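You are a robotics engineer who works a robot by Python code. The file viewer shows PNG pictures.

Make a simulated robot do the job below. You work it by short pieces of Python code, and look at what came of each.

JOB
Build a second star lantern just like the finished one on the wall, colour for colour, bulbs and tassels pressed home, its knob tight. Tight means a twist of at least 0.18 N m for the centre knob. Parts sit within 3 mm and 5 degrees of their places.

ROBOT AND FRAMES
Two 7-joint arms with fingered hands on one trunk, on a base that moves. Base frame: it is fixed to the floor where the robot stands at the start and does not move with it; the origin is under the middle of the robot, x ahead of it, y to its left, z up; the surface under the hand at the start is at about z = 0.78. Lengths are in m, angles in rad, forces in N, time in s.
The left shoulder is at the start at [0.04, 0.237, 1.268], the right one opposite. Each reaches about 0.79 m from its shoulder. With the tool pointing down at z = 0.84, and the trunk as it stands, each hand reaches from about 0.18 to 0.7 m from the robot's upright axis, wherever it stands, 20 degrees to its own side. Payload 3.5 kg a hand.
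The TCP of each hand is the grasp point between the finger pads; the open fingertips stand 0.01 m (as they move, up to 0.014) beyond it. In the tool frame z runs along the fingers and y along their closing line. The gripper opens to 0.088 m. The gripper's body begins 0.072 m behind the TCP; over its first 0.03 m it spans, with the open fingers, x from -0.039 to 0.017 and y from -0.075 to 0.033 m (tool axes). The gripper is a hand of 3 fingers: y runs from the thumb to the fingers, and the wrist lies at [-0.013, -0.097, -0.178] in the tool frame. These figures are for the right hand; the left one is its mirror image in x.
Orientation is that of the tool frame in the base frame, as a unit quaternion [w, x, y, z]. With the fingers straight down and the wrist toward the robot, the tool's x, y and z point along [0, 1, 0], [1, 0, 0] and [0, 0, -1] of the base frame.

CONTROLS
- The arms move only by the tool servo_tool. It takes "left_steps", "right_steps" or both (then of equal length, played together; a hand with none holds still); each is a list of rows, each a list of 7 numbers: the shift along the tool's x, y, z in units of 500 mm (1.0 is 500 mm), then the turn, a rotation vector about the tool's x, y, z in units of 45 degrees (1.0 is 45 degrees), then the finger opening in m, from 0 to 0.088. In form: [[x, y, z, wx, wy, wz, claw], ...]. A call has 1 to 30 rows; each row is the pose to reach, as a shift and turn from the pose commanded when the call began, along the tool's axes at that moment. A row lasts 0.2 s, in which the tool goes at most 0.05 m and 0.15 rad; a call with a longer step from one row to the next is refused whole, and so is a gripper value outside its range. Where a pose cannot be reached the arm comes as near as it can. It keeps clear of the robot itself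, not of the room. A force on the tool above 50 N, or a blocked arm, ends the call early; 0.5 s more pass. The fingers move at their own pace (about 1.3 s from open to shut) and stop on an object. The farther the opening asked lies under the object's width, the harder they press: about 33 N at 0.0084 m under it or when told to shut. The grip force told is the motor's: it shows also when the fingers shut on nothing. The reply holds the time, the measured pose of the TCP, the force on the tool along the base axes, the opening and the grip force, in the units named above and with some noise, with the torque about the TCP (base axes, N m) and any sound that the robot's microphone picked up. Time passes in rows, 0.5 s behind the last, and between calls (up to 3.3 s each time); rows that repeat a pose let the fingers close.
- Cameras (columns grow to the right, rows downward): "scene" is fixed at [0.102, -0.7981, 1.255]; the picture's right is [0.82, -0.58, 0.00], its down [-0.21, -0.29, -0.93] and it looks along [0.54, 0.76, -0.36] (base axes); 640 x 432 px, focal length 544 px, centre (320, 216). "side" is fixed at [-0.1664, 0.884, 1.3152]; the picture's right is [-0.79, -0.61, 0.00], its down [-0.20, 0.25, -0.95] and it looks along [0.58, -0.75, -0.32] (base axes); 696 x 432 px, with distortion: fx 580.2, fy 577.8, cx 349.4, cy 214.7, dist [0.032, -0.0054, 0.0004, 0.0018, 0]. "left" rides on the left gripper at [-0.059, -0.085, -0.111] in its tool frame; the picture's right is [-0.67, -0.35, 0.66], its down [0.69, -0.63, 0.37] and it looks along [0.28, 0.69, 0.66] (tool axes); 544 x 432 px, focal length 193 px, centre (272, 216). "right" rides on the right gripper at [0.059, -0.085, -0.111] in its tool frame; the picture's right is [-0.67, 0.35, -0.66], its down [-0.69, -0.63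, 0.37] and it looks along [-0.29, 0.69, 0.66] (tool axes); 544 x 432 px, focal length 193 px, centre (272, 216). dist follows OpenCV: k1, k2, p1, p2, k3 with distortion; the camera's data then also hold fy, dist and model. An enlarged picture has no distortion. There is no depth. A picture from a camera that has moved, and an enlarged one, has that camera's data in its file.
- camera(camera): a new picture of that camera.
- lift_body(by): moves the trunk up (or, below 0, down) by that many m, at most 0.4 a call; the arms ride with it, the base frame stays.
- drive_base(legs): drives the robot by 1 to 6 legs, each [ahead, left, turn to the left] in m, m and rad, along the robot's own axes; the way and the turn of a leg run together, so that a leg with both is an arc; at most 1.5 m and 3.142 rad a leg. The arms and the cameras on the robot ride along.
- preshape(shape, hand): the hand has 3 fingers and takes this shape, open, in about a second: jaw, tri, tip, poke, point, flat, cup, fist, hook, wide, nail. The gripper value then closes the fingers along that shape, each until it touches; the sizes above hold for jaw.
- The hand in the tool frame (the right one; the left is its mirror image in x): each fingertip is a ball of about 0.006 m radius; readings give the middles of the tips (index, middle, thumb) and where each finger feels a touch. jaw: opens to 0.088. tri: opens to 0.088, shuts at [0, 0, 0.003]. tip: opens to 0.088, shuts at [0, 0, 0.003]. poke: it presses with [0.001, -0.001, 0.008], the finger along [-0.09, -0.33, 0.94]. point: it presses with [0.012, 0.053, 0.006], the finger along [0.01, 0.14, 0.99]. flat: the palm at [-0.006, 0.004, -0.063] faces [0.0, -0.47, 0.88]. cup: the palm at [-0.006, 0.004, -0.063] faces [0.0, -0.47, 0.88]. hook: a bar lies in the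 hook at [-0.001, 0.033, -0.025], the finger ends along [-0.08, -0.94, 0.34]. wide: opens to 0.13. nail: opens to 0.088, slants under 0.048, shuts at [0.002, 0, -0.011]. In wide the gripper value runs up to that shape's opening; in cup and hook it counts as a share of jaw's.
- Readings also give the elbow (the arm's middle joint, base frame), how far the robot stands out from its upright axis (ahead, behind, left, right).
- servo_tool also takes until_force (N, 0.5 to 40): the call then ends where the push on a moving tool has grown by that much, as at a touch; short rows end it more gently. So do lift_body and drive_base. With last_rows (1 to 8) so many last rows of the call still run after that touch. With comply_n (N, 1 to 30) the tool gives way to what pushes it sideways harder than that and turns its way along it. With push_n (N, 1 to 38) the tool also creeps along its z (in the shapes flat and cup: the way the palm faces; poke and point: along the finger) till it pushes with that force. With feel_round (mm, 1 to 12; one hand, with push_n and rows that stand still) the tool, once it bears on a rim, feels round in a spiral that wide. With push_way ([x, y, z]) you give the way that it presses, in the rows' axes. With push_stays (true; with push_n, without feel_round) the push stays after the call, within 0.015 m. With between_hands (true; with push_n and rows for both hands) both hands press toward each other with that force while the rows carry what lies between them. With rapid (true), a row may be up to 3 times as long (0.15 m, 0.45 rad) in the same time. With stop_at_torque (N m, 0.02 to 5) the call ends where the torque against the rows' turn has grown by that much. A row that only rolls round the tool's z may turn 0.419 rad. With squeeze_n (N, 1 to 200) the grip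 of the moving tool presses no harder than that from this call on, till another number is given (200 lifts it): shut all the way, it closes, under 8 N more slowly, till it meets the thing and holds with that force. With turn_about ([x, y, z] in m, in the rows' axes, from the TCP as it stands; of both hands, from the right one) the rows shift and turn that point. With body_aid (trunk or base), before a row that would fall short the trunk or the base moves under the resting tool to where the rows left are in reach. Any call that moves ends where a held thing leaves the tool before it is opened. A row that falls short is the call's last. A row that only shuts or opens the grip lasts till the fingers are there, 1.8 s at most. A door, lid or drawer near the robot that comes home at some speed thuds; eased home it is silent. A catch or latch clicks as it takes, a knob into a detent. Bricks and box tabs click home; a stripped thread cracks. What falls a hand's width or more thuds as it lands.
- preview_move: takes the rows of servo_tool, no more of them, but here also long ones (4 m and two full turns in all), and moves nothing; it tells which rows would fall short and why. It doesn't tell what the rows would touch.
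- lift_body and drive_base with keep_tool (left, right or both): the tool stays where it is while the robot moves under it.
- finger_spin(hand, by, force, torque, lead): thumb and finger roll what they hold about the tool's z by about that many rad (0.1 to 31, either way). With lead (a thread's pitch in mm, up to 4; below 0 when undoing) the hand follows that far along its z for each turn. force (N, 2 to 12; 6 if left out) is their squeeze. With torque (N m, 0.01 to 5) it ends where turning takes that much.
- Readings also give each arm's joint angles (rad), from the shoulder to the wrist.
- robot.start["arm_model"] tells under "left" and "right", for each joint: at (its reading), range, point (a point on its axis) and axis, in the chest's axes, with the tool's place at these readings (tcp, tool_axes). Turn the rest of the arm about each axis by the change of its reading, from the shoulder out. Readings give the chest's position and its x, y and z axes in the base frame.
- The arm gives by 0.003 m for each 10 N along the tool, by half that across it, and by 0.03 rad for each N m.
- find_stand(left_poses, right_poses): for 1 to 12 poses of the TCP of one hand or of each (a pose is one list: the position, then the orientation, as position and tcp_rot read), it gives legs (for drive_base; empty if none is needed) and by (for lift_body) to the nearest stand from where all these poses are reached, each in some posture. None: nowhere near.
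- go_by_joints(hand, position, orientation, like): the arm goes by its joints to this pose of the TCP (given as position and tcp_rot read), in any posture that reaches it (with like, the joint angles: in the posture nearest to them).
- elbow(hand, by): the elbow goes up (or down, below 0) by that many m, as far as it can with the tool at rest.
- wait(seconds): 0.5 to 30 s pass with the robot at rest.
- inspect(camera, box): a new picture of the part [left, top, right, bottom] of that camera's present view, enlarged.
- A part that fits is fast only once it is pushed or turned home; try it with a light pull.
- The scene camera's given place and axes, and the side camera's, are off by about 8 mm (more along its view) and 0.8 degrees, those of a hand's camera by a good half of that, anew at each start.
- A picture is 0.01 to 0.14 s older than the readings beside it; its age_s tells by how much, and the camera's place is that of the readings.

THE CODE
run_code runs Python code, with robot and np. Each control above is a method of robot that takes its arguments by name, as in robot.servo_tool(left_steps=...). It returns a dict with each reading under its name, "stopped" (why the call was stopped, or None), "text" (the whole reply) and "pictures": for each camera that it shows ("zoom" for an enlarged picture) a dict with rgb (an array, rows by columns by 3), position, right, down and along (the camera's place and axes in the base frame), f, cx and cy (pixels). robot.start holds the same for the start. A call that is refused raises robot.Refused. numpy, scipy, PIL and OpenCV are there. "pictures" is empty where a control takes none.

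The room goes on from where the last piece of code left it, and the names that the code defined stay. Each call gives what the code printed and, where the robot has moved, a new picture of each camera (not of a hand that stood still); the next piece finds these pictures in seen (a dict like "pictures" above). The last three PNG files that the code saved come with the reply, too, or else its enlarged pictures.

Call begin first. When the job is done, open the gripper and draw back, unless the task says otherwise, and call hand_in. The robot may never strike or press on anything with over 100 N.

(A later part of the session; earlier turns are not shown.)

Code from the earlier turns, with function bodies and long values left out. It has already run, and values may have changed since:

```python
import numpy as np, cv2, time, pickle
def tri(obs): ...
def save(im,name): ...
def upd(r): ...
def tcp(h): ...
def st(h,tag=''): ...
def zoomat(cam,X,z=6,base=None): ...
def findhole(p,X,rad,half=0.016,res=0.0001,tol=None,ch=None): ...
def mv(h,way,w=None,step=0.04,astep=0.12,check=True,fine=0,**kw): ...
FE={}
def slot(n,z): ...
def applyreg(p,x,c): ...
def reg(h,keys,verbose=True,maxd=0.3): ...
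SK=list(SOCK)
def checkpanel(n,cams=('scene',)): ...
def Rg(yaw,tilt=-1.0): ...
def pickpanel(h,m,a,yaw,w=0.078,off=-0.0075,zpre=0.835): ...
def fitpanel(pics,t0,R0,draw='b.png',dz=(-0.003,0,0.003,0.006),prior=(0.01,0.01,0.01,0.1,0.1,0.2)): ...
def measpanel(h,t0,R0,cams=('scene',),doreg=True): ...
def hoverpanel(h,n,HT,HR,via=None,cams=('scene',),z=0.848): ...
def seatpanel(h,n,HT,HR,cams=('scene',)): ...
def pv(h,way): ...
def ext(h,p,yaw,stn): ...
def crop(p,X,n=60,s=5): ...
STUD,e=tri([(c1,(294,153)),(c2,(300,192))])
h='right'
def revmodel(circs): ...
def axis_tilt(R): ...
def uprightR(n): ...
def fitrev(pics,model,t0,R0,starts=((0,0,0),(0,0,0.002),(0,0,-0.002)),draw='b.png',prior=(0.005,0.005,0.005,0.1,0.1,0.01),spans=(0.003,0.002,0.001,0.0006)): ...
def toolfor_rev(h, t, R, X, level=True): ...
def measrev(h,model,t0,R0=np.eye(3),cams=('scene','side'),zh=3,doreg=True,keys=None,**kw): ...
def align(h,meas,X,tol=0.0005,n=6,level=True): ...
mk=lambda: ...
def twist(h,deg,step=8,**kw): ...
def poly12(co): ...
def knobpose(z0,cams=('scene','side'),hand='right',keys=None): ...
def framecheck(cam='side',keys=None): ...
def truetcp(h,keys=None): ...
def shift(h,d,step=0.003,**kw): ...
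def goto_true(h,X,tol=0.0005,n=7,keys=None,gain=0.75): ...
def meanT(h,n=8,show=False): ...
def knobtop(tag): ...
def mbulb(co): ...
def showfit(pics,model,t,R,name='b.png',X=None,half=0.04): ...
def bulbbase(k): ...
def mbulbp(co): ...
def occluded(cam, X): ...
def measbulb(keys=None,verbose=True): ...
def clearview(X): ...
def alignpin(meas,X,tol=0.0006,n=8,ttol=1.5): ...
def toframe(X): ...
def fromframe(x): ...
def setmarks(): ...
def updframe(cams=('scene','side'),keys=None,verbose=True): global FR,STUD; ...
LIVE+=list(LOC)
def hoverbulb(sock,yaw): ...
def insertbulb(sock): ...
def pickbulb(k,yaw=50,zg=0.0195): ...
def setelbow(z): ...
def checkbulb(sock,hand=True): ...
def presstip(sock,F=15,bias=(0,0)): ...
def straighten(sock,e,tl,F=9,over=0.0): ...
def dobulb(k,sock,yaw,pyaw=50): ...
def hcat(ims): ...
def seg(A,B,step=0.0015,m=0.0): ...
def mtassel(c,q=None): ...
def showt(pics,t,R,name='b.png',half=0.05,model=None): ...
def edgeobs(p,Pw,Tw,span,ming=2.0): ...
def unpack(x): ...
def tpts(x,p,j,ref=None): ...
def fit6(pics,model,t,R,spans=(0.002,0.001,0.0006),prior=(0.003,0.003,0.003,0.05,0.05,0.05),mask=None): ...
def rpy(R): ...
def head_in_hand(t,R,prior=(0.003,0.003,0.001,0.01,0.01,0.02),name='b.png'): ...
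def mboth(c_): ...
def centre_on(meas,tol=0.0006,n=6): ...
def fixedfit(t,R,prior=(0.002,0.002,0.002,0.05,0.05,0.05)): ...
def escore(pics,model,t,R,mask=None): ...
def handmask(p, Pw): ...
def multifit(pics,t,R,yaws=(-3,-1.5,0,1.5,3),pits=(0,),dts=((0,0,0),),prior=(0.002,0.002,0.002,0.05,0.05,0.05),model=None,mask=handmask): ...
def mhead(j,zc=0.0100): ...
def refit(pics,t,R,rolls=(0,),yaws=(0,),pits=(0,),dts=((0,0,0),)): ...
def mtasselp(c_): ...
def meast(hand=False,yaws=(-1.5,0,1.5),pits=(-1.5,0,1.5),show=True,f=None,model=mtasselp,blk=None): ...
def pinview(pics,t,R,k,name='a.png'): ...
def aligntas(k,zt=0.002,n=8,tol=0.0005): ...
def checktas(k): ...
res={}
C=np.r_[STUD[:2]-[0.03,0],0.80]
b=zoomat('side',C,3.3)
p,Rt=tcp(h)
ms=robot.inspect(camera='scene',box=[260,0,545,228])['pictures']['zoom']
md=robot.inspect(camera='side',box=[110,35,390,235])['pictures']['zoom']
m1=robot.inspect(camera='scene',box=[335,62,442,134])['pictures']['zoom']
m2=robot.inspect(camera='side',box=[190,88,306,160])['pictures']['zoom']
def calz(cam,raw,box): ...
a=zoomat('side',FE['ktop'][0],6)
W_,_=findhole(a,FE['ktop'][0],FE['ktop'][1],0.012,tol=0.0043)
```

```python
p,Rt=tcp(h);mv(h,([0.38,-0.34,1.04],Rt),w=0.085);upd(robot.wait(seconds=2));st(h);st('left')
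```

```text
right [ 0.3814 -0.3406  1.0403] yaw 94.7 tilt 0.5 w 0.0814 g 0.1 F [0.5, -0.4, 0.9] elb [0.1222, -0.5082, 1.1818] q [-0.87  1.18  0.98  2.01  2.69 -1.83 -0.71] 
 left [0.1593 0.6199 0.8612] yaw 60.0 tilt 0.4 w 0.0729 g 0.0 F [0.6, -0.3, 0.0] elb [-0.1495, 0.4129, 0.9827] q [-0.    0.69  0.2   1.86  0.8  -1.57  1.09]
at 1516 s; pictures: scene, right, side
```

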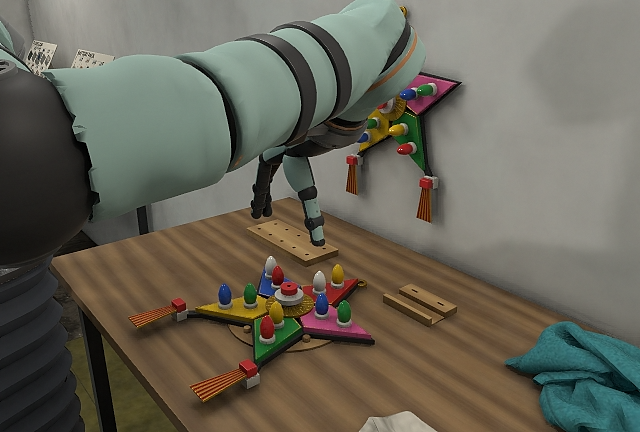

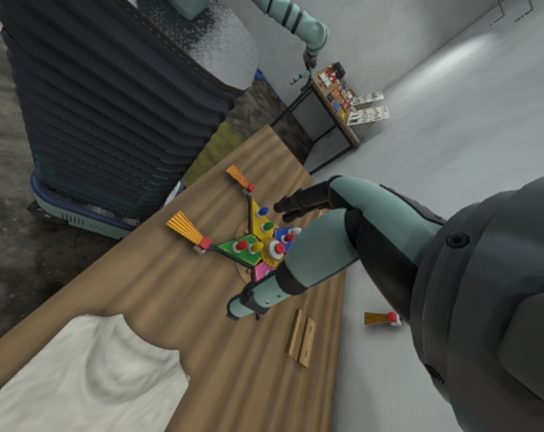

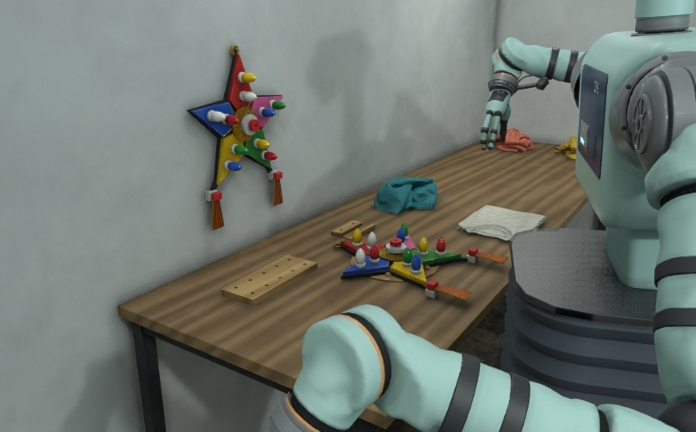

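Request:
hand_in()

```text
Handed in.
```

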